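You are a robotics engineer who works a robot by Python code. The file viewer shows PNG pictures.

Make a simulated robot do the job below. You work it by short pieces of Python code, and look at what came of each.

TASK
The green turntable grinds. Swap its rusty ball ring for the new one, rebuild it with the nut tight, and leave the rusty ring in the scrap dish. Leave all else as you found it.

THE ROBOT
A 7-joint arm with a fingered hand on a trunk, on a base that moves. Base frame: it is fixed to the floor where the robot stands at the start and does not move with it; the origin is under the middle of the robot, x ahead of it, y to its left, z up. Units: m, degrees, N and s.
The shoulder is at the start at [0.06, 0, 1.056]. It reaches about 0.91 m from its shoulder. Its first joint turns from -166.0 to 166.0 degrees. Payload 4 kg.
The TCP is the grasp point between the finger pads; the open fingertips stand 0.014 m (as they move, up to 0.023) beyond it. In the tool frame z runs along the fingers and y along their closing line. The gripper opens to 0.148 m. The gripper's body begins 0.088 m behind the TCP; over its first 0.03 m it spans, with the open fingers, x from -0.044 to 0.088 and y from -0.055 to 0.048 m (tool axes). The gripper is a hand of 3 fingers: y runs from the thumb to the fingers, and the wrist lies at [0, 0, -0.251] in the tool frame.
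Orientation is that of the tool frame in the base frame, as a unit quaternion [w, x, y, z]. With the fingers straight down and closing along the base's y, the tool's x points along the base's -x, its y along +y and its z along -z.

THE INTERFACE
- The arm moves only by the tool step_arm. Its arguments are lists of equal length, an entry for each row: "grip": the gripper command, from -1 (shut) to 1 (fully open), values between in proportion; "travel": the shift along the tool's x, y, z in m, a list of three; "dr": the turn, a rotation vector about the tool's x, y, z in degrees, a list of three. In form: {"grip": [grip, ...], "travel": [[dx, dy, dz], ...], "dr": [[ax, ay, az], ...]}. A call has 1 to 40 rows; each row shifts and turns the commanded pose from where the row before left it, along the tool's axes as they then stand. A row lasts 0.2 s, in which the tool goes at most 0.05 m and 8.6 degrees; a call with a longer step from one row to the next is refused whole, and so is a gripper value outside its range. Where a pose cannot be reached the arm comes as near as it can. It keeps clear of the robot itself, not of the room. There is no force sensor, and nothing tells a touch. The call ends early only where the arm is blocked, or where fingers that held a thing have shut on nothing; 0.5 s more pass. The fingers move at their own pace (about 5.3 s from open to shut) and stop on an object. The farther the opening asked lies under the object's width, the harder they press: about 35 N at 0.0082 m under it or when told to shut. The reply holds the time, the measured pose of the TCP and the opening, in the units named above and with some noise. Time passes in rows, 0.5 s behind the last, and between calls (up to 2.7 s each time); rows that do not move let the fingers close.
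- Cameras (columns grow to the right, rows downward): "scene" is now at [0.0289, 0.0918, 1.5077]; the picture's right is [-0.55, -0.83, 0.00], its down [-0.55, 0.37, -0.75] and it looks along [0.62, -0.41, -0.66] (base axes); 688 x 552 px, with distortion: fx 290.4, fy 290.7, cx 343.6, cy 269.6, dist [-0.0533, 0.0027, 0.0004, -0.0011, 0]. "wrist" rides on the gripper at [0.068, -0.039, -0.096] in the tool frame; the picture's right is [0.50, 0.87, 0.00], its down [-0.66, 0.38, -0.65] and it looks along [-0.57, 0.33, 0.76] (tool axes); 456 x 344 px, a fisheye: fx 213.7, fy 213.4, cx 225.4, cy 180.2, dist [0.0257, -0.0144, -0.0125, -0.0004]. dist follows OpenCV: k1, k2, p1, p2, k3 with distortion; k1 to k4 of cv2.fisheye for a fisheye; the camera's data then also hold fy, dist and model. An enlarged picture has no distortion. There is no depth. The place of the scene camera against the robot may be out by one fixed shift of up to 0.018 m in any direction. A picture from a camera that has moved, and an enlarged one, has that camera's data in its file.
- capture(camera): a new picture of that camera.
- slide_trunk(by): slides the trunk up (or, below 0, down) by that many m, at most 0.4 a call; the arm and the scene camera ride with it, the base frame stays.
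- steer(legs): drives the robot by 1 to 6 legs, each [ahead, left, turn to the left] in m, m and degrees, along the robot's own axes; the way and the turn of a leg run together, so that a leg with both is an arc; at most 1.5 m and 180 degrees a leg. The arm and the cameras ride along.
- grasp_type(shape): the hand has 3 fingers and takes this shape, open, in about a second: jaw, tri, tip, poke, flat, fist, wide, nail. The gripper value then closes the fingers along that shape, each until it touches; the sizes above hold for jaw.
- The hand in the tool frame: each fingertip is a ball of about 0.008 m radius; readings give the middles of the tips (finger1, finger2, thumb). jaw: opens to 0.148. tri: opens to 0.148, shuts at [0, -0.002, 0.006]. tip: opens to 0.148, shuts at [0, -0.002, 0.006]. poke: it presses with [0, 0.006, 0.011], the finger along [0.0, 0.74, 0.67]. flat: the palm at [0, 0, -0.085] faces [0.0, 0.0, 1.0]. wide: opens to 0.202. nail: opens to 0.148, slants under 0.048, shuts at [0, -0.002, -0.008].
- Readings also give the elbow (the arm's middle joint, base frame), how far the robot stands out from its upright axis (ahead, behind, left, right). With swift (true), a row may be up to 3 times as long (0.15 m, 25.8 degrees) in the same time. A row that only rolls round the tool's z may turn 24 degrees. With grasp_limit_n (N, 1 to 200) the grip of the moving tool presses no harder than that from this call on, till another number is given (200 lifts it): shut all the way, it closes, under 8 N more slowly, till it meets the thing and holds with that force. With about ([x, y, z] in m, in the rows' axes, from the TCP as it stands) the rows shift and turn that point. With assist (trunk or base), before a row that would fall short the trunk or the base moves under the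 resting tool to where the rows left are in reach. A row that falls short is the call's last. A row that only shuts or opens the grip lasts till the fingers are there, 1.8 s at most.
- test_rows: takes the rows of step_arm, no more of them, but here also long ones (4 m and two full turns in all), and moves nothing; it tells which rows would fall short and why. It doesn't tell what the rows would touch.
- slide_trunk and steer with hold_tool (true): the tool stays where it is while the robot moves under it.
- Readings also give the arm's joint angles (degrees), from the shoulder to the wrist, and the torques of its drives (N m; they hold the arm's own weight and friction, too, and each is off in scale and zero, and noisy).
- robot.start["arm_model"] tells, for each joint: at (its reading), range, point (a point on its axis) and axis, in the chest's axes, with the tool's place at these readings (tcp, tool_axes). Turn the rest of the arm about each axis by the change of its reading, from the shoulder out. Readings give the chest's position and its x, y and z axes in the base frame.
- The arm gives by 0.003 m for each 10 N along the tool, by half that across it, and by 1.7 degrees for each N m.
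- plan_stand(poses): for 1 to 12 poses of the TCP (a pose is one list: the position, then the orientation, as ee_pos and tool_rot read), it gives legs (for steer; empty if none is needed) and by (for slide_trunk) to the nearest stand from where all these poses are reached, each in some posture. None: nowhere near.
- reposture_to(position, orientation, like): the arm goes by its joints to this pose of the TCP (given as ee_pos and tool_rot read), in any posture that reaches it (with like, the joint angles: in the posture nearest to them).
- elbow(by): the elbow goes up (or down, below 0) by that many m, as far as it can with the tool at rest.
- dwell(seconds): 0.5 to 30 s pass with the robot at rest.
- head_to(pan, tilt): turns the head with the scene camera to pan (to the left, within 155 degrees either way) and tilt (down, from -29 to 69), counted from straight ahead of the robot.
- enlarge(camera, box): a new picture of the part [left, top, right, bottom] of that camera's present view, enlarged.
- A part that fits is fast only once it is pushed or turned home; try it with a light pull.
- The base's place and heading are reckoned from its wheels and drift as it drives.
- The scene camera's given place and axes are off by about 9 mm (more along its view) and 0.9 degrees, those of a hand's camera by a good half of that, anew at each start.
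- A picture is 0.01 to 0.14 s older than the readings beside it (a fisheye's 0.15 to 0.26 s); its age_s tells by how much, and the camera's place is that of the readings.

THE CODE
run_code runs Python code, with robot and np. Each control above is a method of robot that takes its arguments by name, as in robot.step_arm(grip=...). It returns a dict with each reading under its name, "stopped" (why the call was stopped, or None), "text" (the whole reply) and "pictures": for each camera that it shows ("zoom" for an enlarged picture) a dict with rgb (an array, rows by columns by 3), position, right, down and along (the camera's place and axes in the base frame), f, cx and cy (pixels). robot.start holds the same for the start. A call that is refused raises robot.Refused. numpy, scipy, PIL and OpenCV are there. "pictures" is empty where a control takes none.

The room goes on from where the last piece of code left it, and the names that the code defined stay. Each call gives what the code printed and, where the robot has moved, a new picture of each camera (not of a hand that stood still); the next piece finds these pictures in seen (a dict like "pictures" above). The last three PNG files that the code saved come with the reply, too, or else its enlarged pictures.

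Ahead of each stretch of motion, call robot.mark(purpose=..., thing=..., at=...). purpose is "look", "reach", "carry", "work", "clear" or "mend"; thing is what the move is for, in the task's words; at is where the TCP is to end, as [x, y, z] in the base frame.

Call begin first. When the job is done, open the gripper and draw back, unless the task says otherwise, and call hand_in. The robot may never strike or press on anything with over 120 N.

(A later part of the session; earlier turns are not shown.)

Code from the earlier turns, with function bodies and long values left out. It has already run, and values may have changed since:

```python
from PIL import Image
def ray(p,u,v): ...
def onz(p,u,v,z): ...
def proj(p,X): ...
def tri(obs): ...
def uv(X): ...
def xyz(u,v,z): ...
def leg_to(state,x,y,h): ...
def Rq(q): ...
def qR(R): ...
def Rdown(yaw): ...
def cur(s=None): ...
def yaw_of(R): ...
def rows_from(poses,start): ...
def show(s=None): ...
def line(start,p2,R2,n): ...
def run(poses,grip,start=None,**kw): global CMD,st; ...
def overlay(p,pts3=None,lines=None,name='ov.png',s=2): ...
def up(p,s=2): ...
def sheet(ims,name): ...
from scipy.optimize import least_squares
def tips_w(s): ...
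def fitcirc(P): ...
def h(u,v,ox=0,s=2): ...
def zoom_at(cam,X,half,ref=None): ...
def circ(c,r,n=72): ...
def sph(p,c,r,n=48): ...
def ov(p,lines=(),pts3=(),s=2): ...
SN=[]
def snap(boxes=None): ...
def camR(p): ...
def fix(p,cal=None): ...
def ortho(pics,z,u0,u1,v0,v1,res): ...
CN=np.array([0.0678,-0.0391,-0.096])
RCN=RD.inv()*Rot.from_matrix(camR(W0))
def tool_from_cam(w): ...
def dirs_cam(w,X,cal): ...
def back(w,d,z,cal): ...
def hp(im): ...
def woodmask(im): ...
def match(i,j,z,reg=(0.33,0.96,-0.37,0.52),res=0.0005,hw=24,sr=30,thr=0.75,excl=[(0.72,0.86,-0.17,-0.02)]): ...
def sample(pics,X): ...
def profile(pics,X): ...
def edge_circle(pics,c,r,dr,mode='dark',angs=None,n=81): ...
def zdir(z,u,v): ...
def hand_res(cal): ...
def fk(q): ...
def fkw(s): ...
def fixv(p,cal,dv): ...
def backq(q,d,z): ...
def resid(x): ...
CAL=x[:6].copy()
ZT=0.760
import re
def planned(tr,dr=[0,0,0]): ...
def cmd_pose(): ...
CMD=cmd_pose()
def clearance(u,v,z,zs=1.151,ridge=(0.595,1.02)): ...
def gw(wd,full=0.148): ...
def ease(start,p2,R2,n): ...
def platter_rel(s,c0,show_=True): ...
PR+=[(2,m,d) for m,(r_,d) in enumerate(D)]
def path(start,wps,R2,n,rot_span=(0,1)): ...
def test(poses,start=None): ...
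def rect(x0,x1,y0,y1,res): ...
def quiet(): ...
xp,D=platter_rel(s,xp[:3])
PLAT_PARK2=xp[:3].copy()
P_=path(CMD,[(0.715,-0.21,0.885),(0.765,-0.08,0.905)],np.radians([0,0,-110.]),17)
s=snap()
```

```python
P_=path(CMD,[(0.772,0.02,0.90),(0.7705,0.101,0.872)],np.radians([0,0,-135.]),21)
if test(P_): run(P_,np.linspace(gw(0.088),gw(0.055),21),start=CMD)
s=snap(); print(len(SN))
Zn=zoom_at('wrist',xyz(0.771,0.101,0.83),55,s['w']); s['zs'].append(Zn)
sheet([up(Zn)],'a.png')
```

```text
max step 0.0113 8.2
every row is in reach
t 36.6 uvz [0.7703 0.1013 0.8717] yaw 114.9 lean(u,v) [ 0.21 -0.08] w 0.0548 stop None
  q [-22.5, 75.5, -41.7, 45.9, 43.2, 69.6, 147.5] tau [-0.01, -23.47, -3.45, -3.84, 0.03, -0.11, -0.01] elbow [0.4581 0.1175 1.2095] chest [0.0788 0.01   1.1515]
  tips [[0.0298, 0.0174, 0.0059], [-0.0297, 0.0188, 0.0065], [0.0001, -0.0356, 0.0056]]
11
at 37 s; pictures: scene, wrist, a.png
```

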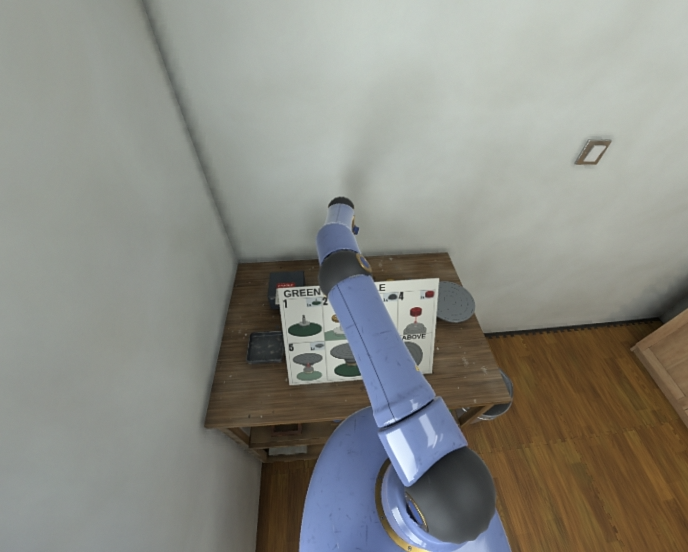

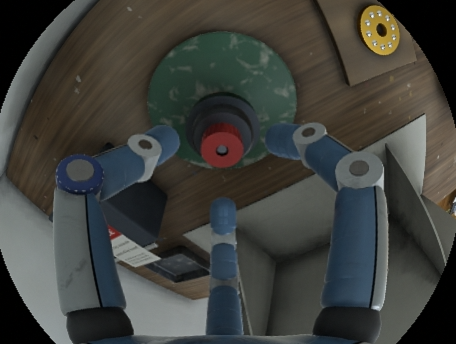

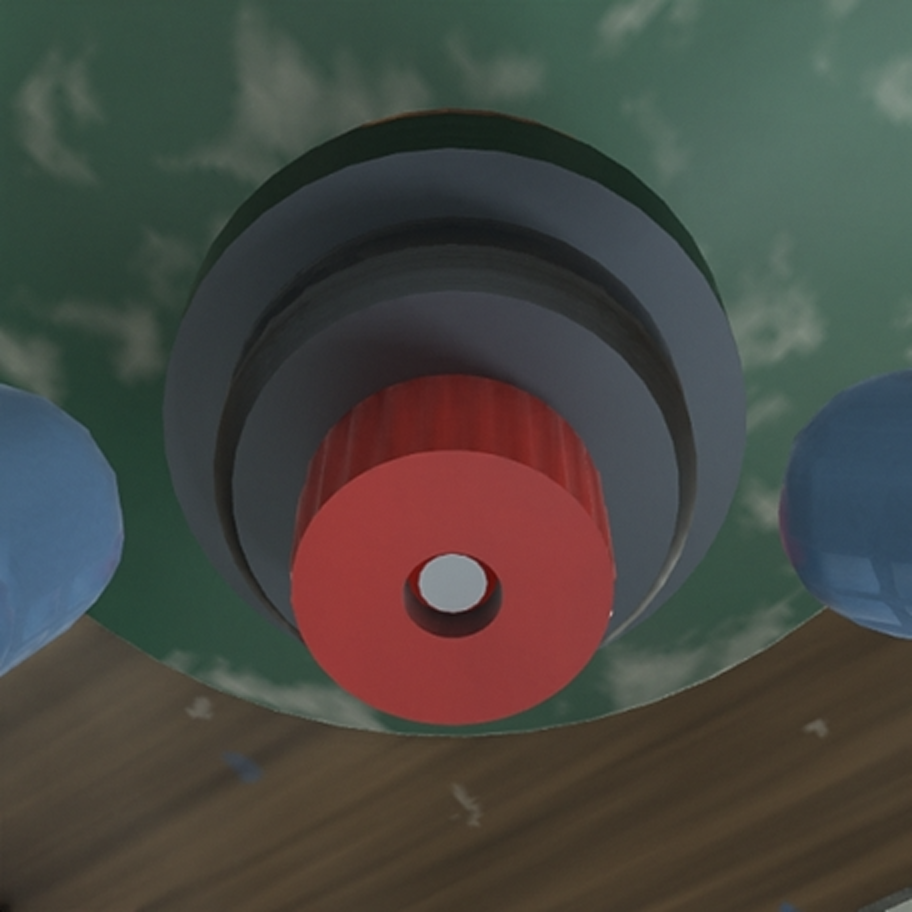

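```python
MT=[match(i,j,ZT,sr=16) for i,j in [(0,1),(1,2),(0,9),(1,9),(0,10),(1,10),(9,10),(8,9),(8,0)]]
def ring_obs(i,c0,r0=0.027,dr=0.006):
    pics=[fix(z) for z in SN[i]['zs']]
    Oi,f=ortho(pics,c0[2],uv(c0)[0]-0.04,uv(c0)[0]+0.04,uv(c0)[1]-0.04,uv(c0)[1]+0.04,0.0002)
    return Oi
sheet([ring_obs(i,xyz(0.775,-0.087,0.775)) for i in (0,1,9,10)],'a.png')
_,D8=platter_rel(SN[8],PLAT_PARK2)
Znf=fix(Zn)
nut_top=[(455,450),(291,590),(614,590),(452,724)]
c_,r_,_=fitcirc([onz(Znf,*h(*q),0.846) for q in nut_top]); Pn,fc=edge_circle([Znf],c_,r_,0.001); print(uv(fc[0]),fc[1:]); DN=dirs_cam(SN[10]['w'],Pn,CAL)
IDS=[0,1,2,8,9,10]
def resid(x):
    cal=x[:6]; zt,cu,cv,zp,pu,pv,pz,zn,rn=x[6:15]; rad=[0.02,0.04,0.06,0.078]; dv=x[15:].reshape(-1,6)
    r=list(cal[:3]/0.003)+list(cal[3:]/np.radians(0.35))+hand_res(cal)+list((dv[:,:3]/0.0007).ravel())+list((dv[:,3:]/np.radians(0.2)).ravel())
    Q={i:fixv(SN[i]['w'],cal,dv[k]) for k,i in enumerate(IDS)}
    for m in MT:
        if m: i,j,a_,b_=m; r+=list(((backq(Q[i],a_,zt)-backq(Q[j],b_,zt))[:,:2]/0.0003).ravel())
    for i,m,d in PR:
        P=backq(Q[i],d,zp)-xyz(cu,cv,zp); r+=list((np.hypot(P[:,0],P[:,1])-rad[m])/0.0004)
    for r_,d in D8:
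        P=backq(Q[8],d,pz)-xyz(pu,pv,pz); r+=list((np.hypot(P[:,0],P[:,1])-r_)/0.0004)
    P=backq(Q[10],DN,zn)-xyz(cu,cv,zn); r+=list((np.hypot(P[:,0],P[:,1])-rn)/0.002)
    return np.array(r)
x0=np.r_[CAL,0.76,0.772,0.102,0.863,0.668,-0.263,0.804,0.846,0.0145,np.zeros(6*len(IDS))]
sol=least_squares(resid,x0,x_scale=0.001,loss='soft_l1',f_scale=2); x=sol.x; sd=np.sqrt(np.diag(np.linalg.inv(sol.jac.T@sol.jac)))
print(x[:3],np.degrees(x[3:6]),x[6:15]); print(x[15:].reshape(-1,6)*[1,1,1,57.3,57.3,57.3]); print(sd[:15]); rr=resid(x); print(rr[:11].round(2),rr[47:].std(),np.abs(rr[47:]).max())
```

```text
match 0 1 21
match 1 2 4
match 0 9 12
match 1 9 10
match 0 10 4
match 1 10 5
match 9 10 10
match 8 9 21
match 8 0 18
platter [ 0.6683 -0.2637  0.8046] tilt [0.13 0.15] in tool [ 0.0017 -0.0019  0.0411] rms 4e-05 tool [ 0.6701 -0.2617  0.8457]
[0.7676 0.1023 0.846 ] (np.float64(0.014500964915193537), np.float64(4.6284020329330686e-05))
[0.0008 0.0017 0.0015] [0.2728 0.37   0.5321] [ 0.7611  0.771   0.1017  0.8634  0.6682 -0.2635  0.8044  0.8472  0.0143]
[[-0.0028  0.0004  0.0012  0.0979  0.333  -0.2729]
 [-0.0004 -0.0007  0.0017 -0.2846  0.2554  0.2473]
 [ 0.0003  0.0008 -0.0012  0.0728 -0.0669 -0.353 ]
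 [ 0.0004  0.0005 -0.0004  0.037  -0.0853 -0.28  ]
 [-0.0003 -0.0017 -0.0002 -0.0905 -0.0176  0.268 ]
 [ 0.0032  0.0002 -0.0006  0.0317  0.0625  0.9756]]
[0.0004 0.0021 0.0024 0.0015 0.002  0.0021 0.0032 0.0005 0.0005 0.0032
 0.0007 0.0007 0.0032 0.0033 0.0004]
[ 0.25  0.57  0.52  0.78  1.06  1.52  0.31  0.38 -0.29 -0.25  0.24] 1.232178926780807 30.885317994766574
at 37 s; pictures: a.png
```

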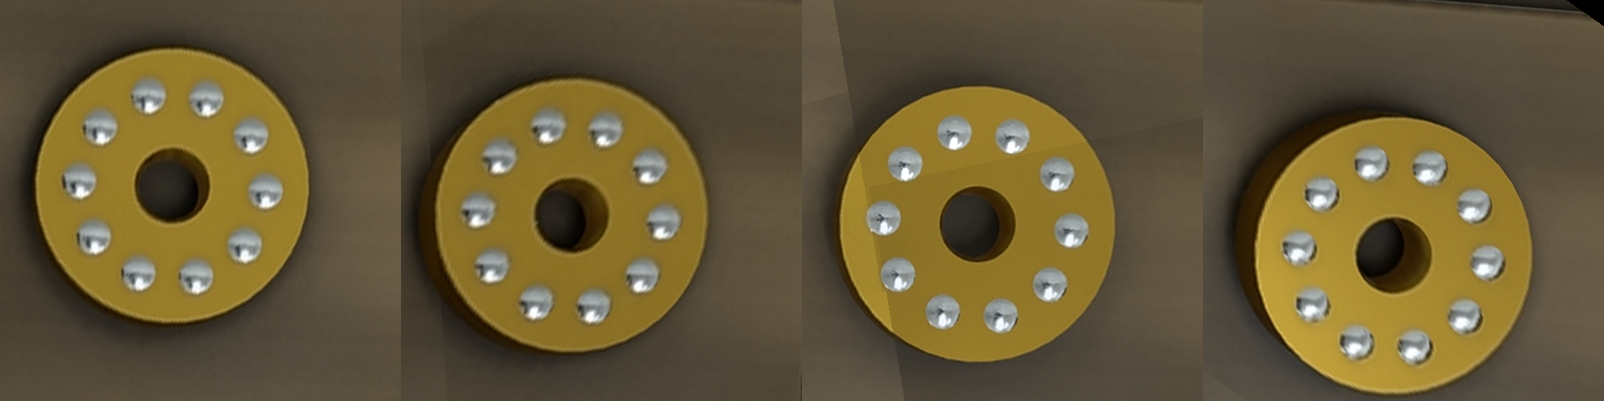

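```python
s=snap(); Zn2=zoom_at('wrist',xyz(0.771,0.101,0.83),55,s['w']); s['zs'].append(Zn2)
print([k['w'].get('age_s') for k in SN],Zn['age_s'],Zn2['age_s'],SN[10]['w']['position'],SN[11]['w']['position'])
m=match(10,11,ZT,sr=16); d=back(SN[10]['w'],m[2],ZT,CAL)-back(SN[11]['w'],m[3],ZT,CAL); print(np.abs(d).mean(0))
for k in SN:
    p,R=tool_from_cam(k['w']); p2,R2=cur(k['st']); print(uv(p),uv(p2),(R*R2.inv()).as_rotvec(degrees=True).round(2))
quiet()
```

```text
[0.232, 0.234, 0.229, 0.253, 0.238, 0.225, 0.243, 0.227, 0.229, 0.25, 0.237, 0.237] 0.237 0.237 [ 0.7912 -0.2672  0.9679] [ 0.7912 -0.2672  0.9679]
match 10 11 49
[0. 0. 0.]
[0.717  0.0602 1.0682] [0.7155 0.0597 1.0696] [-0.01 -0.13 -0.11]
[0.7807 0.1025 0.925 ] [0.7796 0.0997 0.9261] [ 0.04 -0.09 -0.05]
[0.7727 0.1036 0.857 ] [0.7705 0.1029 0.8562] [-0.01 -0.05  0.04]
[0.7723 0.1034 0.8584] [0.7719 0.1011 0.8585] [ 0.03 -0.1  -0.1 ]
[0.7732 0.1027 0.9193] [0.7727 0.101  0.9198] [-0.22 -0.11 -0.06]
[ 0.671  -0.2589  0.8261] [ 0.6697 -0.2595  0.8256] [-0.08 -0.06 -0.15]
[ 0.6709 -0.2607  0.8019] [ 0.6701 -0.26    0.801 ] [-0.06 -0.14 -0.1 ]
[ 0.6709 -0.2587  0.7991] [ 0.6699 -0.259   0.7997] [-0.07 -0.03 -0.09]
[ 0.6701 -0.2617  0.8457] [ 0.6699 -0.2625  0.8458] [-0.1  -0.08 -0.09]
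[ 0.7655 -0.0787  0.9047] [ 0.7661 -0.0809  0.905 ] [ 0.06  0.06 -0.01]
[0.7695 0.1007 0.8716] [0.7703 0.1013 0.8717] [-0.    0.07 -0.01]
[0.7695 0.1007 0.8716] [0.7703 0.1013 0.8717] [-0.    0.07 -0.01]
at 37 s; pictures: q.png
```

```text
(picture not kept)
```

```python
st=robot.dwell(seconds=0.5); show()
SN.pop(); s=snap(); Zn2=zoom_at('wrist',xyz(0.771,0.101,0.83),55,s['w']); s['zs'].append(Zn2)
m=match(10,11,ZT,sr=16); d=back(SN[10]['w'],m[2],ZT,CAL)-back(SN[11]['w'],m[3],ZT,CAL); print(np.abs(d).mean(0))
MT+=[m]+[match(i,11,ZT,sr=16) for i in (0,1,9)]
Pn,fc=edge_circle([fix(Zn2)],xyz(0.7676,0.1023,0.846),0.0145,0.003,mode='edge'); Pn,fc=edge_circle([fix(Zn2)],fc[0],fc[1],0.001,mode='edge'); print(uv(fc[0]),fc[1:],uv(tool_from_cam(s['w'])[0])); DN=dirs_cam(SN[11]['w'],Pn,CAL)
IDS=[0,1,2,8,9,10,11]
LAST={0:np.r_[xyz(0.036,0.023,-0.0015),0,0,0],1:np.r_[xyz(0.0107,0.007,-0.024),0,0,np.radians(-5)],2:np.r_[xyz(-0.0007,0,-0.0065),0,0,0],8:np.r_[0,0,0.02,0,0,0],9:np.r_[xyz(0.001,0.003,0.0003),0,0,np.radians(-1.6)],10:np.r_[xyz(0,0.0018,-0.0009),0,0,np.radians(-1.4)],11:np.zeros(6)}
def lagv(i,al):
    L=-al*LAST[i]; p,_=tool_from_cam(SN[i]['w']); return np.r_[L[:3]+np.cross(L[3:],SN[i]['w']['position']-p),L[3:]]
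LV={i:lagv(i,1) for i in IDS}
def resid(x):
    n=len(IDS); cal=x[:6]; zt,cu,cv,zp,pu,pv,pz,zn,rn=x[6:15]; rad=[0.02,0.04,0.06,0.078]; al=x[15:15+n]; dv=x[15+n:].reshape(-1,6)
    r=list(cal[:3]/0.003)+list(cal[3:]/np.radians(0.35))+hand_res(cal)+list((dv[:,:3]/0.0006).ravel())+list((dv[:,3:]/np.radians(0.1)).ravel())+list((al-0.3)/0.5)
    Q={i:fixv(SN[i]['w'],cal,dv[k]+al[k]*LV[i]) for k,i in enumerate(IDS)}
    for m in MT:
        if m: i,j,a_,b_=m; r+=list(((backq(Q[i],a_,zt)-backq(Q[j],b_,zt))[:,:2]/0.0003).ravel())
    for i,m,d in PR:
        P=backq(Q[i],d,zp)-xyz(cu,cv,zp); r+=list((np.hypot(P[:,0],P[:,1])-rad[m])/0.0004)
    for r_,d in D8:
        P=backq(Q[8],d,pz)-xyz(pu,pv,pz); r+=list((np.hypot(P[:,0],P[:,1])-r_)/0.0004)
    P=backq(Q[11],DN,zn)-xyz(cu,cv,zn); r+=list((np.hypot(P[:,0],P[:,1])-rn)/0.002)
    return np.array(r)
x0=np.r_[CAL,0.76,0.772,0.102,0.863,0.668,-0.263,0.804,0.846,0.0145,np.zeros(7*len(IDS))]
sol=least_squares(resid,x0,x_scale=0.001,loss='soft_l1',f_scale=2); x=sol.x; sd=np.sqrt(np.diag(np.linalg.inv(sol.jac.T@sol.jac)))
print(x[:3],np.degrees(x[3:6]),x[6:15],x[15:22]); print(x[22:].reshape(-1,6)*[1,1,1,57.3,57.3,57.3]); print(sd[:15]); rr=resid(x); print(rr[:11].round(2),rr[60:].std(),np.abs(rr[60:]).max())
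print('cam in tool',CN+RCN.apply(x[:3]),CN+RCN.apply(CAL[:3])); quiet()
```

```text
t 37.1 uvz [0.7705 0.1012 0.8718] yaw 115.1 lean(u,v) [ 0.21 -0.08] w 0.0551 stop None
  q [-22.4, 75.5, -41.7, 45.9, 43.2, 69.6, 147.4] tau [-0.03, -22.99, -3.33, -4.17, 0.0, -0.01, -0.01] elbow [0.4581 0.1175 1.2095] chest [0.0789 0.0099 1.1515]
  tips [[0.0308, 0.0182, 0.0058], [-0.0297, 0.0188, 0.0065], [0.0001, -0.0356, 0.0056]]
match 10 11 44
[0.0025 0.003  0.    ]
match 0 11 5
match 1 11 5
match 9 11 11
[0.7683 0.1012 0.846 ] (np.float64(0.014227482747131832), np.float64(4.39726273091292e-05)) [0.7697 0.1007 0.8717]
[0.0006 0.0018 0.0015] [0.2588 0.3398 0.6813] [ 0.7619  0.77    0.1008  0.864   0.6683 -0.2641  0.8049  0.848   0.014 ] [ 0.0995  0.1084 -0.1127  0.0023  0.3818  0.9072  0.3   ]
[[-0.      0.0003  0.0014  0.0626  0.2663  0.0234]
 [-0.0005 -0.0003 -0.0004 -0.3365  0.2418  0.0024]
 [-0.001   0.0003  0.      0.0206 -0.0803 -0.0581]
 [ 0.0002 -0.0001  0.     -0.0415 -0.1027 -0.0015]
 [-0.     -0.0016  0.0003 -0.0477 -0.0641 -0.0316]
 [ 0.0015  0.0004 -0.0009  0.0694  0.0545  0.0153]
 [ 0.0002  0.0005 -0.0001 -0.0073 -0.0468 -0.0344]]
[0.0003 0.0021 0.0024 0.0008 0.0014 0.0016 0.0032 0.0004 0.0003 0.0032
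 0.0006 0.0005 0.0032 0.0032 0.0003]
[ 0.19  0.61  0.5   0.74  0.97  1.95 -0.54 -0.49 -0.69 -0.21  0.24] 1.4974264047335224 31.932101451773352
cam in tool [ 0.066  -0.0374 -0.096 ] [ 0.0654 -0.0367 -0.096 ]
at 37 s; pictures: scene, wrist, q.png
```

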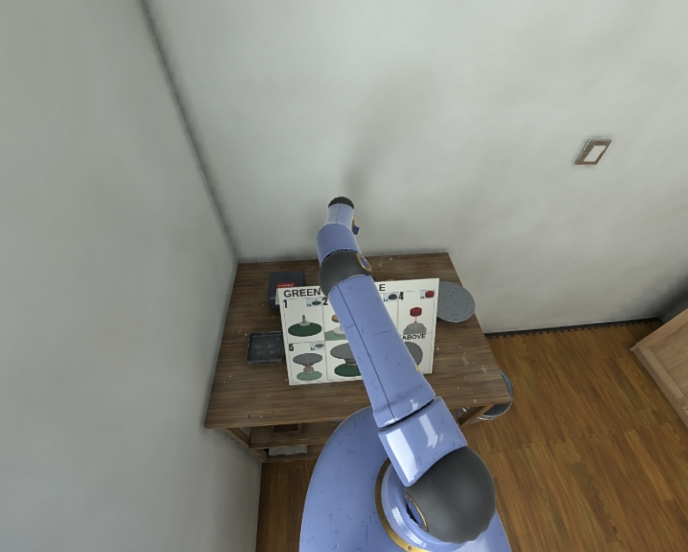

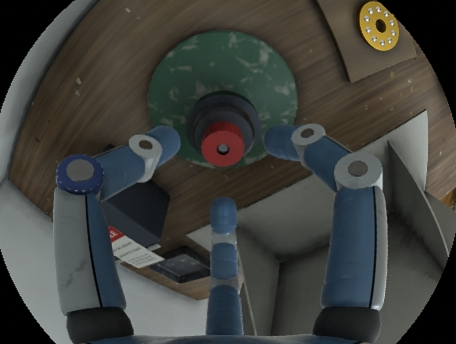

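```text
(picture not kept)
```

```python
CAL=x[:6].copy(); ZT=0.762; AX=xyz(0.770,0.1008,0)
TW=tool_from_cam(s['w'])[0]+tool_from_cam(s['w'])[1].apply(np.array(st['fingertips'])); ZTP=[zoom_at('wrist',t,30,s['w']) for t in TW]; zz=[fix(z) for z in ZTP]
sheet([ov(z,[sph(z,t,0.008),sph(z,t,0.0095)],[t],s=1.3) for z,t in zip(zz,TW)],'a.png')
z=fix(Zn2); c=AX+xyz(-0.0003,-0.0004,0)
sheet([ov(z,[circ(c+[0,0,0.848],0.014),circ(c+[0,0,0.834],0.014),circ(c+[0,0,0.834],0.021),circ(c+[0,0,0.822],0.029),circ(c+[0,0,0.812],0.029)])],'b.png')
```

```text
at 37 s; pictures: a.png, b.png
```

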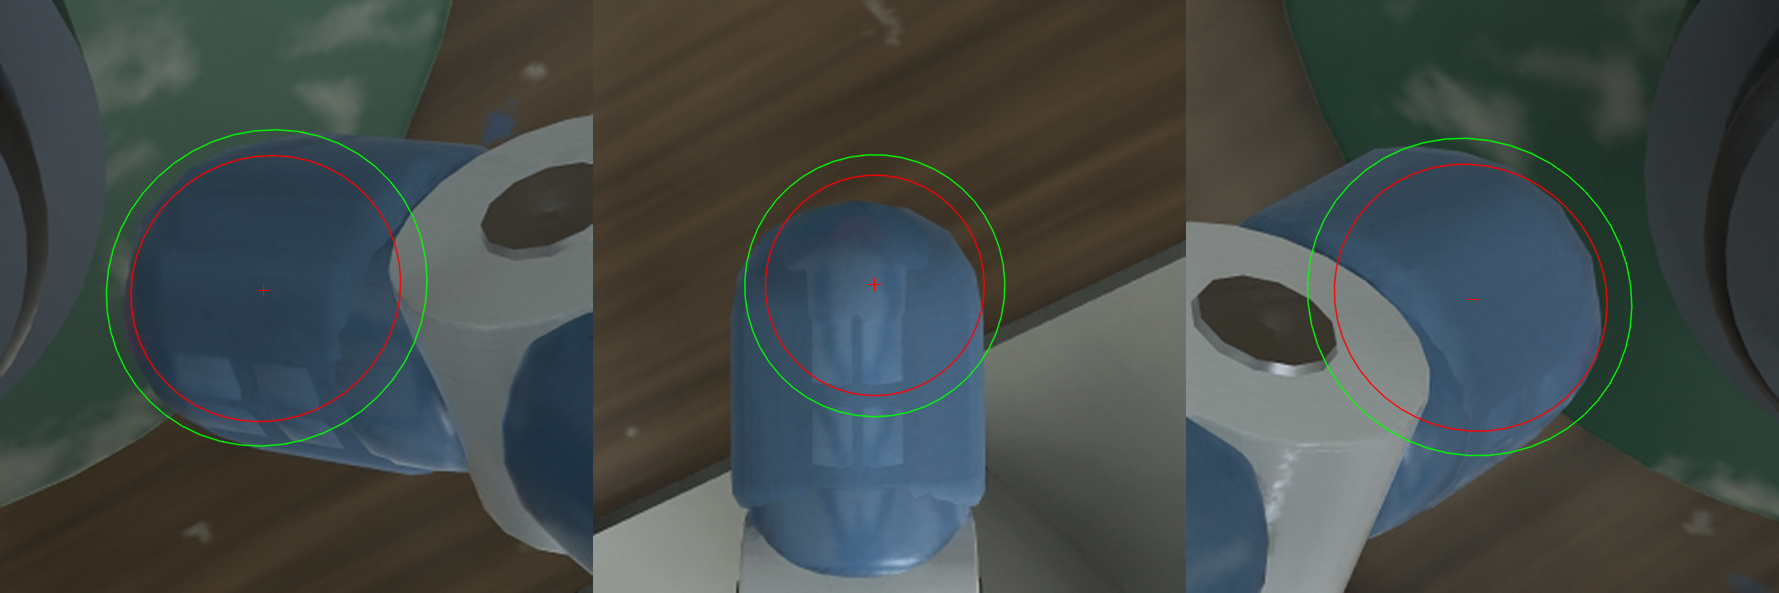

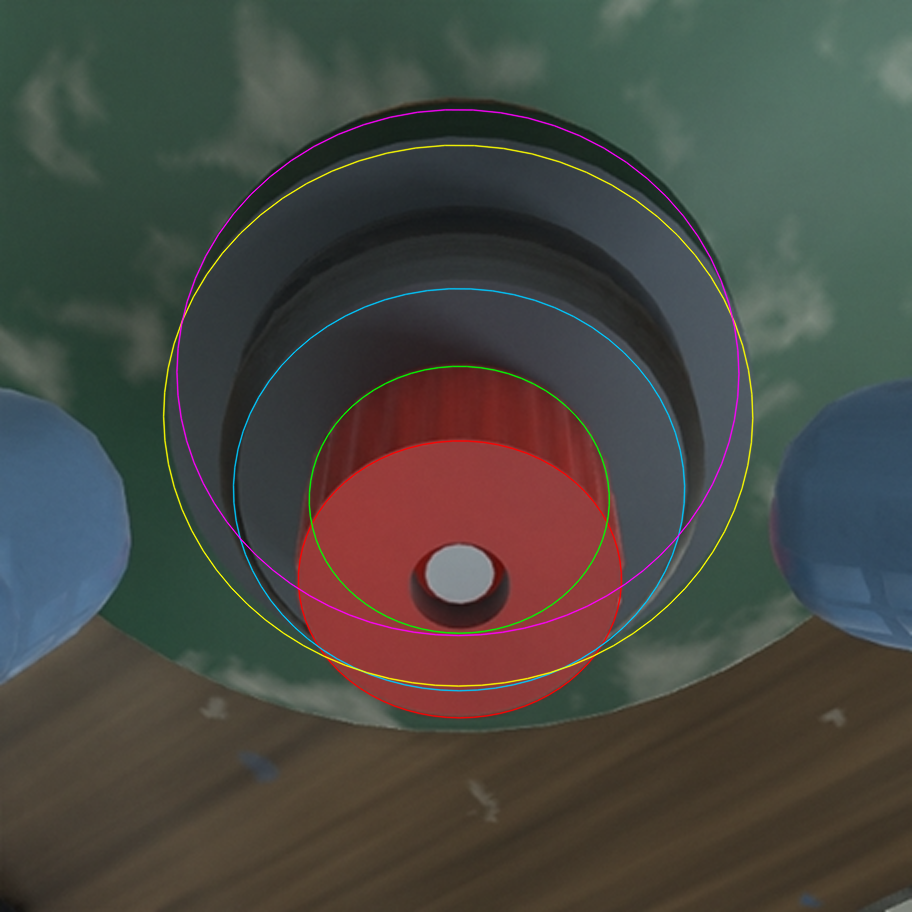

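```python
AXC=xyz(0.7703,0.1009,0)  # spindle axis in the commanded frame
def at(z,yaw,c=None): return ((AXC if c is None else c)*[1,1,0]+[0,0,z],Rdown(yaw))
robot.mark(purpose="reach",thing="nut",at=at(0.8497,0)[0].tolist())
YAW=-262
P_=[at(0.866,-250),at(0.858,-256),at(0.852,-260),at(0.8497,YAW),at(0.8497,YAW),at(0.8497,YAW)]
run(P_,[gw(0.052),gw(0.047),gw(0.042),gw(0.039),-1,-1],start=CMD,grasp_limit_n=35)
def look(X,half=55):
    s=snap(); z=zoom_at('wrist',X,half,s['w']); s['zs'].append(z); s['z']=z; return s
def disc(s,c0,r,dr=0.003,angs=None,name='nut',mode='edge'):
    z=fix(s['z']); P,fc=edge_circle([z],c0,r,dr,mode=mode,angs=angs); P,fc=edge_circle([z],fc[0],fc[1],0.0008,mode=mode,angs=angs)
    c=z['position']+(fc[0]-z['position'])*r/fc[1]; p,R=tool_from_cam(s['w'])
    print(name,'at given z',uv(fc[0]),'r %.5f e %.5f n %d'%(fc[1],fc[2],len(P)),'by size',uv(c),'in tool',R.inv().apply(c-p),'tool',uv(p)); return c
s=look(AX+[0,0,0.84]); cn=disc(s,AX+[0,0,0.848],0.014,0.002)
sheet([ov(fix(s['z']),[circ(cn,0.014)])],'a.png'); print(len(SN)-1); print(re.findall('joints allow.*',st['text']))
```

```text
t 39.8 uvz [0.7713 0.1    0.849 ] yaw 97.9 lean(u,v) [-0.11 -0.2 ] w 0.0228 stop None
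  q [-22.3, 78.6, -43.0, 44.1, 45.5, 69.0, 164.4] tau [-1.58, -24.32, -2.93, -5.24, 0.41, 0.45, -0.1] elbow [0.4578 0.1179 1.1917] chest [0.0793 0.0097 1.1515]
  tips [[0.0162, 0.0103, 0.0057], [-0.0171, 0.0088, 0.005], [-0.0001, -0.017, 0.0058]]
nut at given z [0.7718 0.1005 0.848 ] r 0.01392 e 0.00004 n 36 by size [0.7716 0.1008 0.8474] in tool [0.0003 0.0005 0.0004] tool [0.772  0.1012 0.8478]
12
["joints allow a turn about the tool's z of: [10.0, -360.0]"]
at 40 s; pictures: scene, wrist, a.png
```

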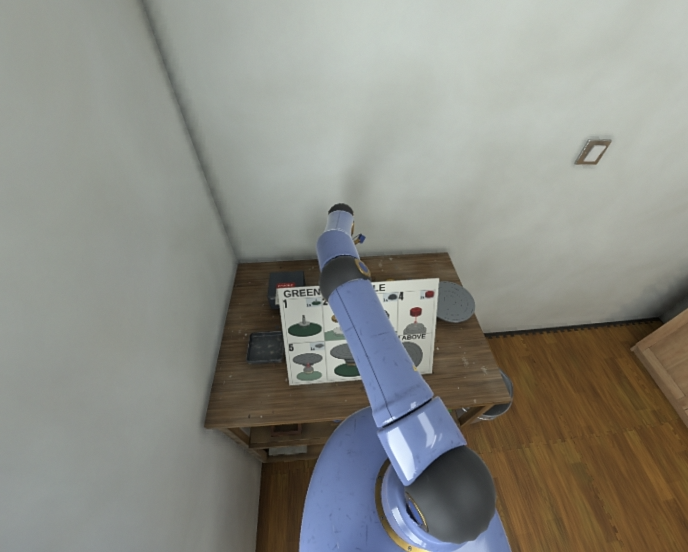

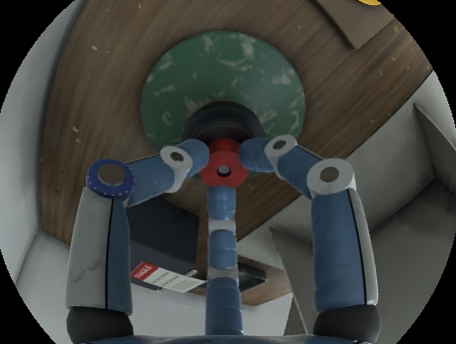

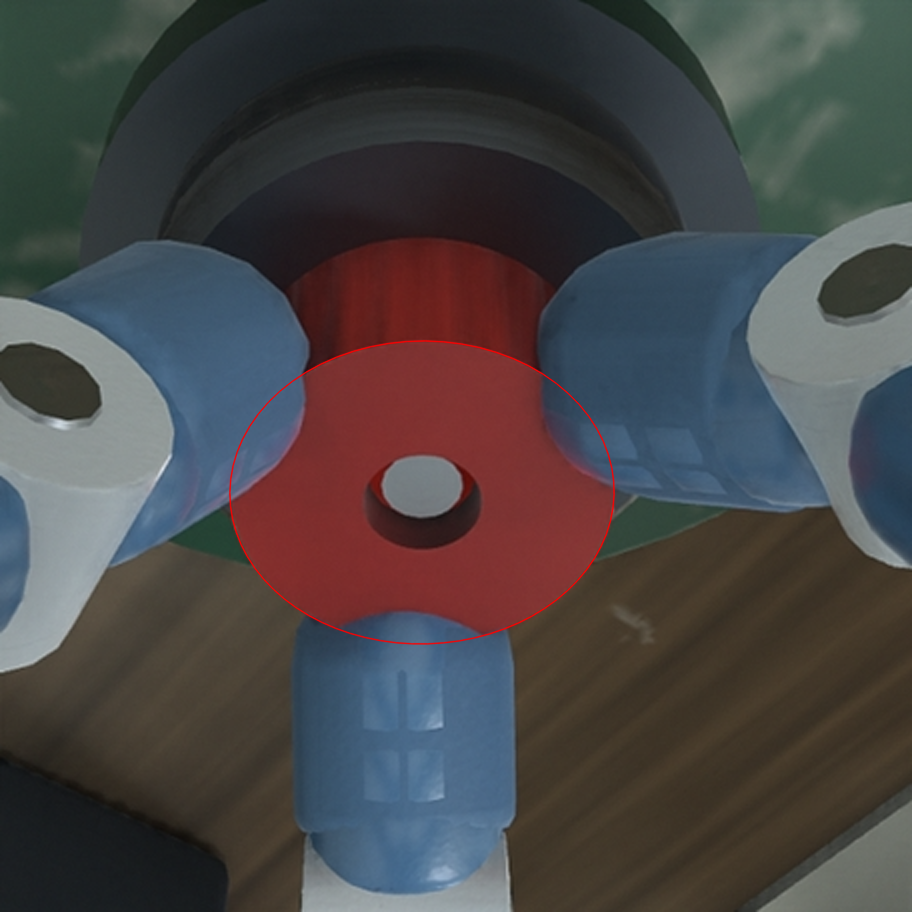

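```python
robot.mark(purpose="work",thing="nut",at=at(0.8497,0)[0].tolist())
ys=[YAW+d for d in (5,13,25,40,55,60,60)]; YAW=ys[-1]
run([at(0.8497,y) for y in ys],-1,start=CMD)
s=look(AX+[0,0,0.84]); cn=disc(s,AX+[0,0,0.848],0.014,0.003)
def base_o(s,res=0.0004): return ortho([fix(z) for z in s['zs']],0.778,0.67,0.87,0.0,0.2,res)[0]
sheet([ov(fix(s['z']),[circ(cn,0.014)])],'a.png'); sheet([base_o(SN[11]),base_o(SN[12]),base_o(s)],'b.png')
```

```text
t 42.6 uvz [0.7696 0.1039 0.8534] yaw 158.2 lean(u,v) [ 0.34 -0.11] w 0.0 stop stopped in row 7: the held thing left the tool; the commanded pose is now the measured one
  q [-20.0, 75.8, -33.9, 45.1, 36.0, 66.3, 106.9] tau [1.84, -18.22, -2.94, -3.01, -0.5, -0.27, 0.08] elbow [0.4599 0.1082 1.2046] chest [0.0782 0.0101 1.1516]
  tips [[0.0093, -0.0127, 0.0033], [0.011, 0.0092, -0.0019], [0.0001, 0.0033, 0.0009]]
nut at given z [0.77   0.1012 0.848 ] r 0.01507 e 0.00054 n 60 by size [0.7753 0.1021 0.8551] in tool [ 0.0051  0.0005 -0.0035] tool [0.7708 0.1044 0.8516]
at 44 s; pictures: scene, wrist, a.png, b.png
```

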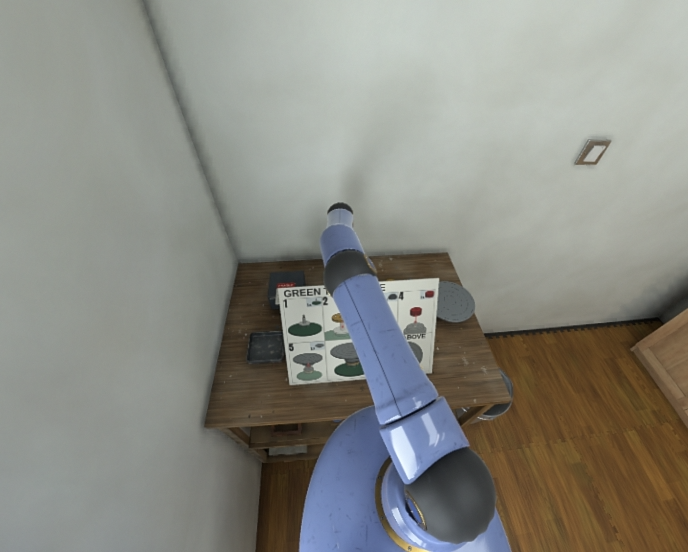

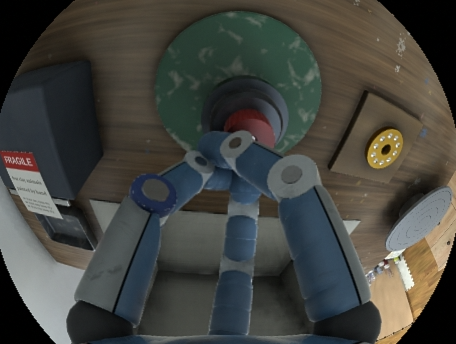

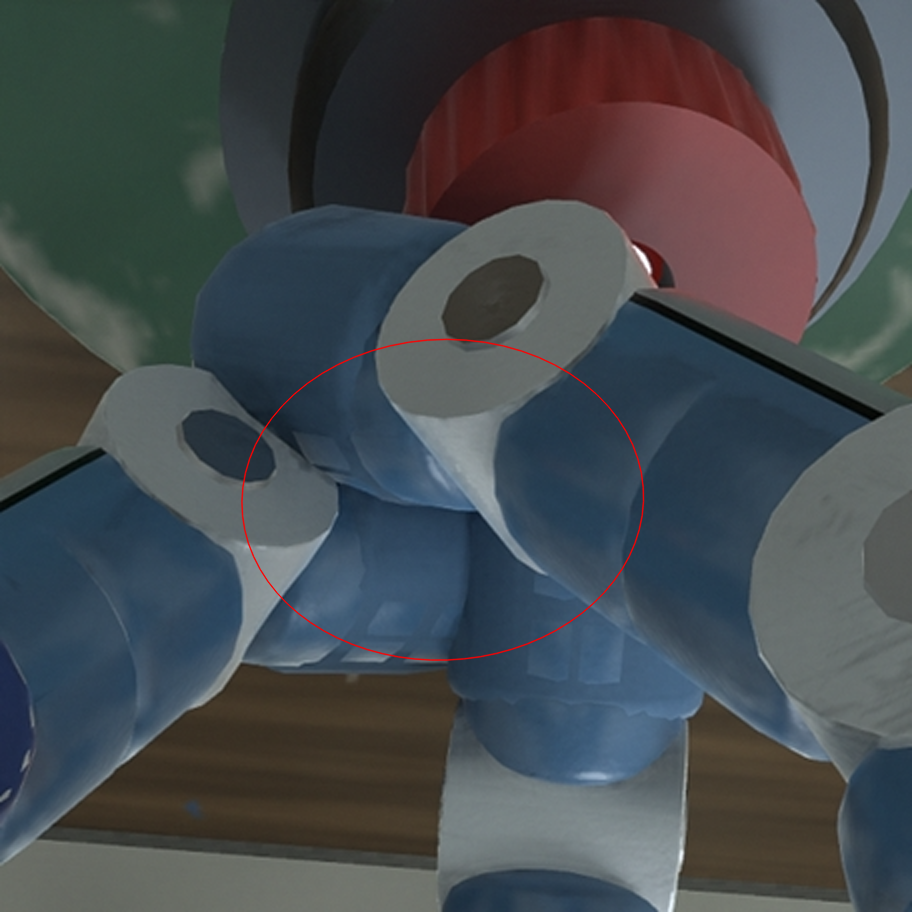

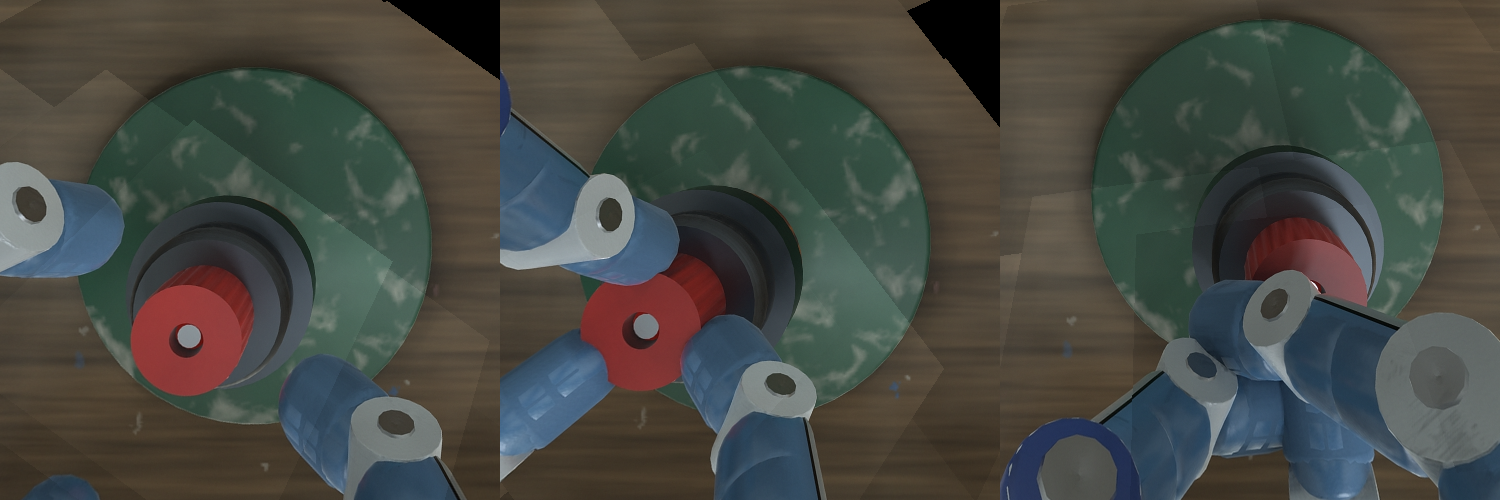

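```python
CMD=cmd_pose()
robot.mark(purpose="mend",thing="nut",at=xyz(0.788,0.095,0.87).tolist())
c0=uv(CMD[0])
P_=[(xyz(c0[0],c0[1],0.860),Rdown(YAW)),(xyz(c0[0],c0[1],0.870),Rdown(YAW)),(xyz(0.776,0.101,0.872),Rdown(YAW-8)),(xyz(0.781,0.098,0.872),Rdown(YAW-16)),(xyz(0.785,0.096,0.871),Rdown(YAW-24)),(xyz(0.787,0.095,0.869),Rdown(YAW-32)),(xyz(0.7875,0.095,0.868),Rdown(YAW-38))]
YAW-=38; P_+=[P_[-1]]*2
if test(P_): run(P_,[-1,gw(0.005),gw(0.012),gw(0.02),gw(0.028),gw(0.036),gw(0.044),gw(0.046),gw(0.046)],start=CMD,grasp_limit_n=15)
s=look(xyz(0.788,0.095,0.84)); cn=disc(s,xyz(0.788,0.095,0.848),0.014,0.004)
sheet([ov(fix(s['z']),[circ(cn,0.014),circ(cn-[0,0,0.014],0.014),circ(cn*[1,1,0]+[0,0,0.834],0.021)])],'a.png'); sheet([base_o(SN[11]),base_o(s)],'b.png'); print(len(SN)-1)
```

```text
cmd [0.7689 0.1026 0.8513] [ -0.13  -0.   158.03] n 30 rms 0.00204
max step 0.01 8.0
every row is in reach
t 48.8 uvz [0.7901 0.0935 0.8689] yaw 120.0 lean(u,v) [-0.33 -0.25] w 0.0451 stop None
  q [-16.0, 81.1, -38.2, 30.3, 39.0, 75.2, 147.7] tau [-0.23, -24.0, -2.12, -4.2, 0.02, -0.02, -0.08] elbow [0.4702 0.0857 1.1759] chest [0.0789 0.0099 1.1515]
  tips [[0.0267, 0.0156, 0.0055], [-0.0269, 0.0161, 0.0062], [-0.0002, -0.0309, 0.0062]]
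nut at given z [0.7881 0.0912 0.848 ] r 0.01418 e 0.00004 n 51 by size [0.789  0.0907 0.8494] in tool [0.0026 0.0018 0.019 ] tool [0.7893 0.0939 0.8684]
14
at 49 s; pictures: scene, wrist, a.png, b.png
```

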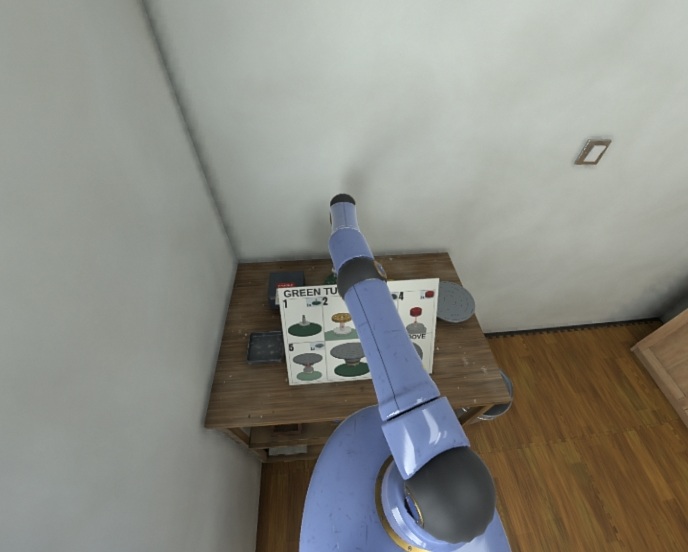

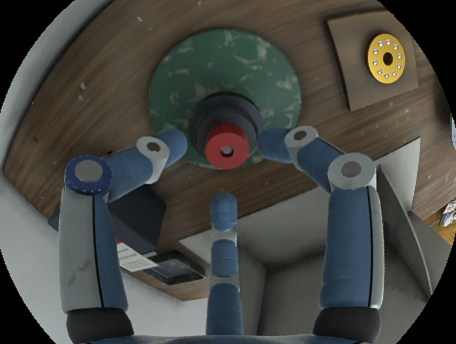

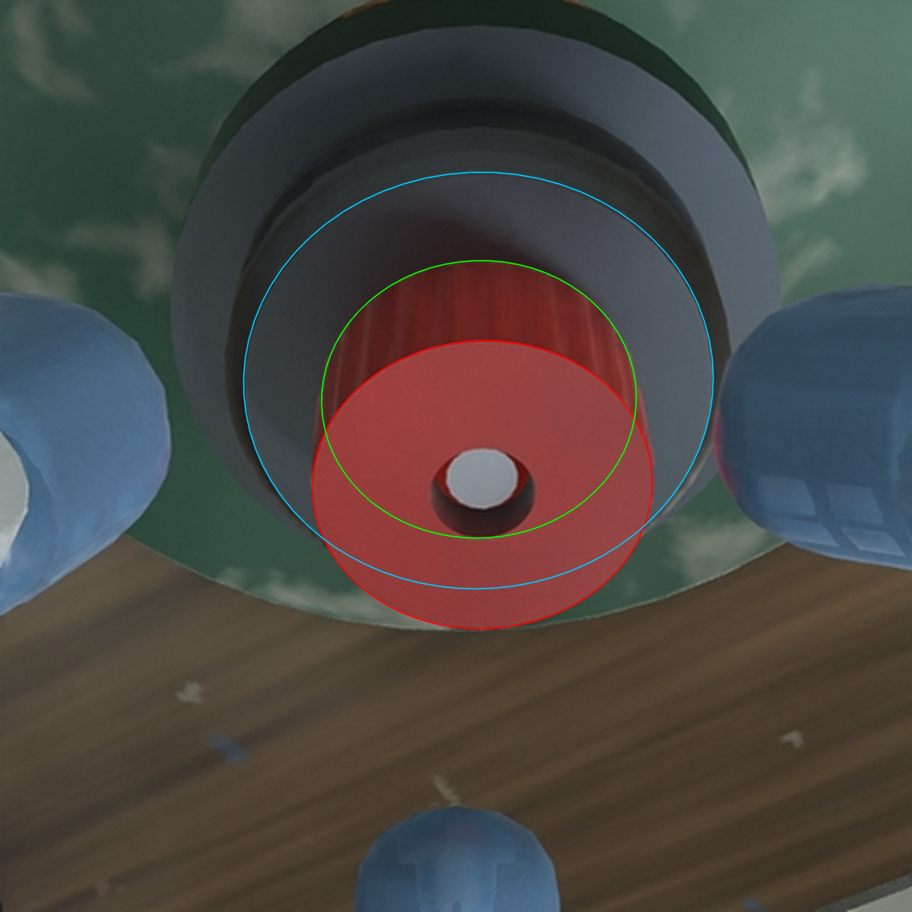

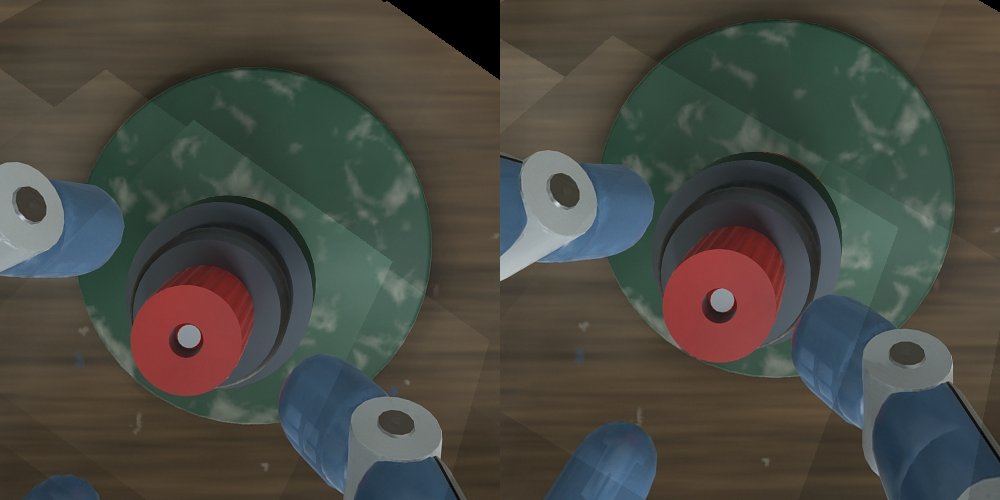

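```python
def tip_depth(s,cn,d0=0.002):
    z=fix(s['zs'][-1]); P,fc=edge_circle([z],cn-[0,0,d0],0.003,0.0009,mode='edge')
    o=z['position']; d=fc[0]-o; hd=(cn-o)[:2]; t=(hd@hd)/(d[:2]@hd); X=o+d*t
    print('tip depth %.5f r %.5f e %.5f lateral %.5f'%(cn[2]-X[2],fc[1],fc[2],np.linalg.norm((X-cn)[:2]))); return cn[2]-X[2]
SN[11]['z']=Zn2
for i,c in ((11,AX+[0,0,0.848]),(12,xyz(0.7716,0.1008,0.8474)),(14,cn)):
    c=disc(SN[i],c,0.014,0.002); tip_depth(SN[i],c)
def tipsw(s):
    p,R=tool_from_cam(s['w']); return p+R.apply(np.array(s['st']['fingertips']))
def ovt(s,extra=()):
    z=fix(s['z']); return ov(z,[sph(z,t,0.008) for t in tipsw(s)]+list(extra),list(tipsw(s)))
sheet([ovt(SN[12]),ovt(SN[14])],'a.png')
```

```text
nut at given z [0.7698 0.1003 0.848 ] r 0.01403 e 0.00004 n 56 by size [0.7699 0.1002 0.8482] in tool [0.0004 0.     0.0235] tool [0.7697 0.1007 0.8717]
tip depth 0.00205 r 0.00299 e 0.00003 lateral 0.00001
nut at given z [0.7715 0.1008 0.8474] r 0.01400 e 0.00005 n 37 by size [0.7715 0.1009 0.8474] in tool [0.0003 0.0006 0.0004] tool [0.772  0.1012 0.8478]
tip depth 0.00205 r 0.00297 e 0.00005 lateral 0.00002
nut at given z [0.789  0.0907 0.8494] r 0.01400 e 0.00004 n 52 by size [0.789  0.0907 0.8494] in tool [0.0026 0.0018 0.019 ] tool [0.7893 0.0939 0.8684]
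tip depth 0.00239 r 0.00297 e 0.00004 lateral 0.00000
at 49 s; pictures: a.png
```

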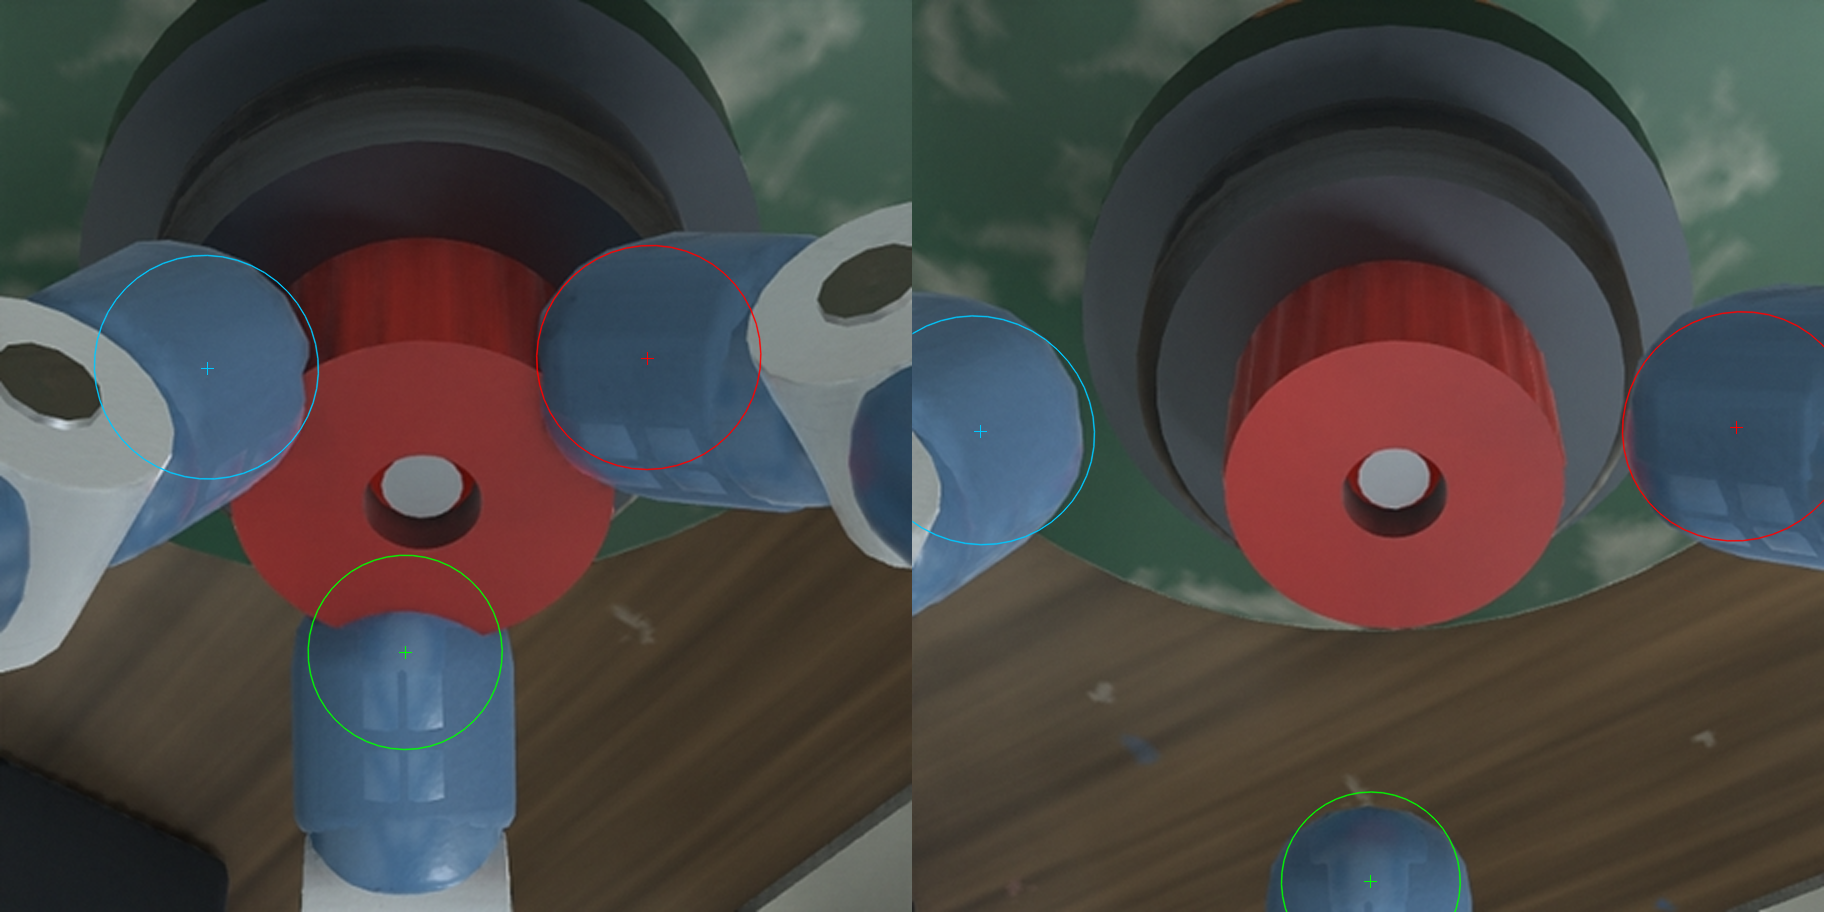

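```python
CMD=cmd_pose()
AXC=CMD[0]*[1,1,0]+xyz(-0.0004,-0.003,0); AX=xyz(0.789,0.0908,0); print(uv(AXC))
YAW=-262
P_=[at(0.864,-246),at(0.857,-253),at(0.851,-259),at(0.8492,YAW),at(0.8492,YAW),at(0.8492,YAW)]
run(P_,[gw(0.046),gw(0.043),gw(0.040),gw(0.037),-1,-1],start=CMD,grasp_limit_n=9)
def nutlook(z=0.8485,d0=0.0024):
    global s,cn
    s=look(AX+[0,0,z-0.008]); cn=disc(s,AX+[0,0,z],0.014,0.003)
    try: tip_depth(s,cn,d0)
    except Exception as e: print('no tip',e)
    sheet([ovt(s,[circ(cn,0.014)]),base_o(s)],'a.png')
nutlook(); print(re.findall('joints allow.*',st['text']))
```

```text
cmd [0.7882 0.0944 0.8675] [  0.02  -0.04 120.02] n 30 rms 0.00063
[0.7878 0.0914 0.    ]
t 51.7 uvz [0.7884 0.0919 0.8497] yaw 98.1 lean(u,v) [ 0.04 -0.16] w 0.0245 stop None
  q [-16.4, 82.6, -39.6, 31.2, 41.1, 73.2, 168.7] tau [1.01, -24.19, -3.02, -3.52, -0.53, 0.16, -0.01] elbow [0.4706 0.0868 1.1679] chest [0.079  0.0101 1.1515]
  tips [[0.0186, 0.0102, 0.005], [-0.0164, 0.0105, 0.0064], [0.0002, -0.0176, 0.0053]]
nut at given z [0.7882 0.0925 0.8485] r 0.01414 e 0.00004 n 42 by size [0.7886 0.0919 0.8494] in tool [0.0016 0.0003 0.0002] tool [0.7887 0.0935 0.8497]
tip depth 0.00243 r 0.00297 e 0.00003 lateral 0.00002
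["joints allow a turn about the tool's z of: [0.0, -350.0]"]
at 52 s; pictures: scene, wrist, a.png
```

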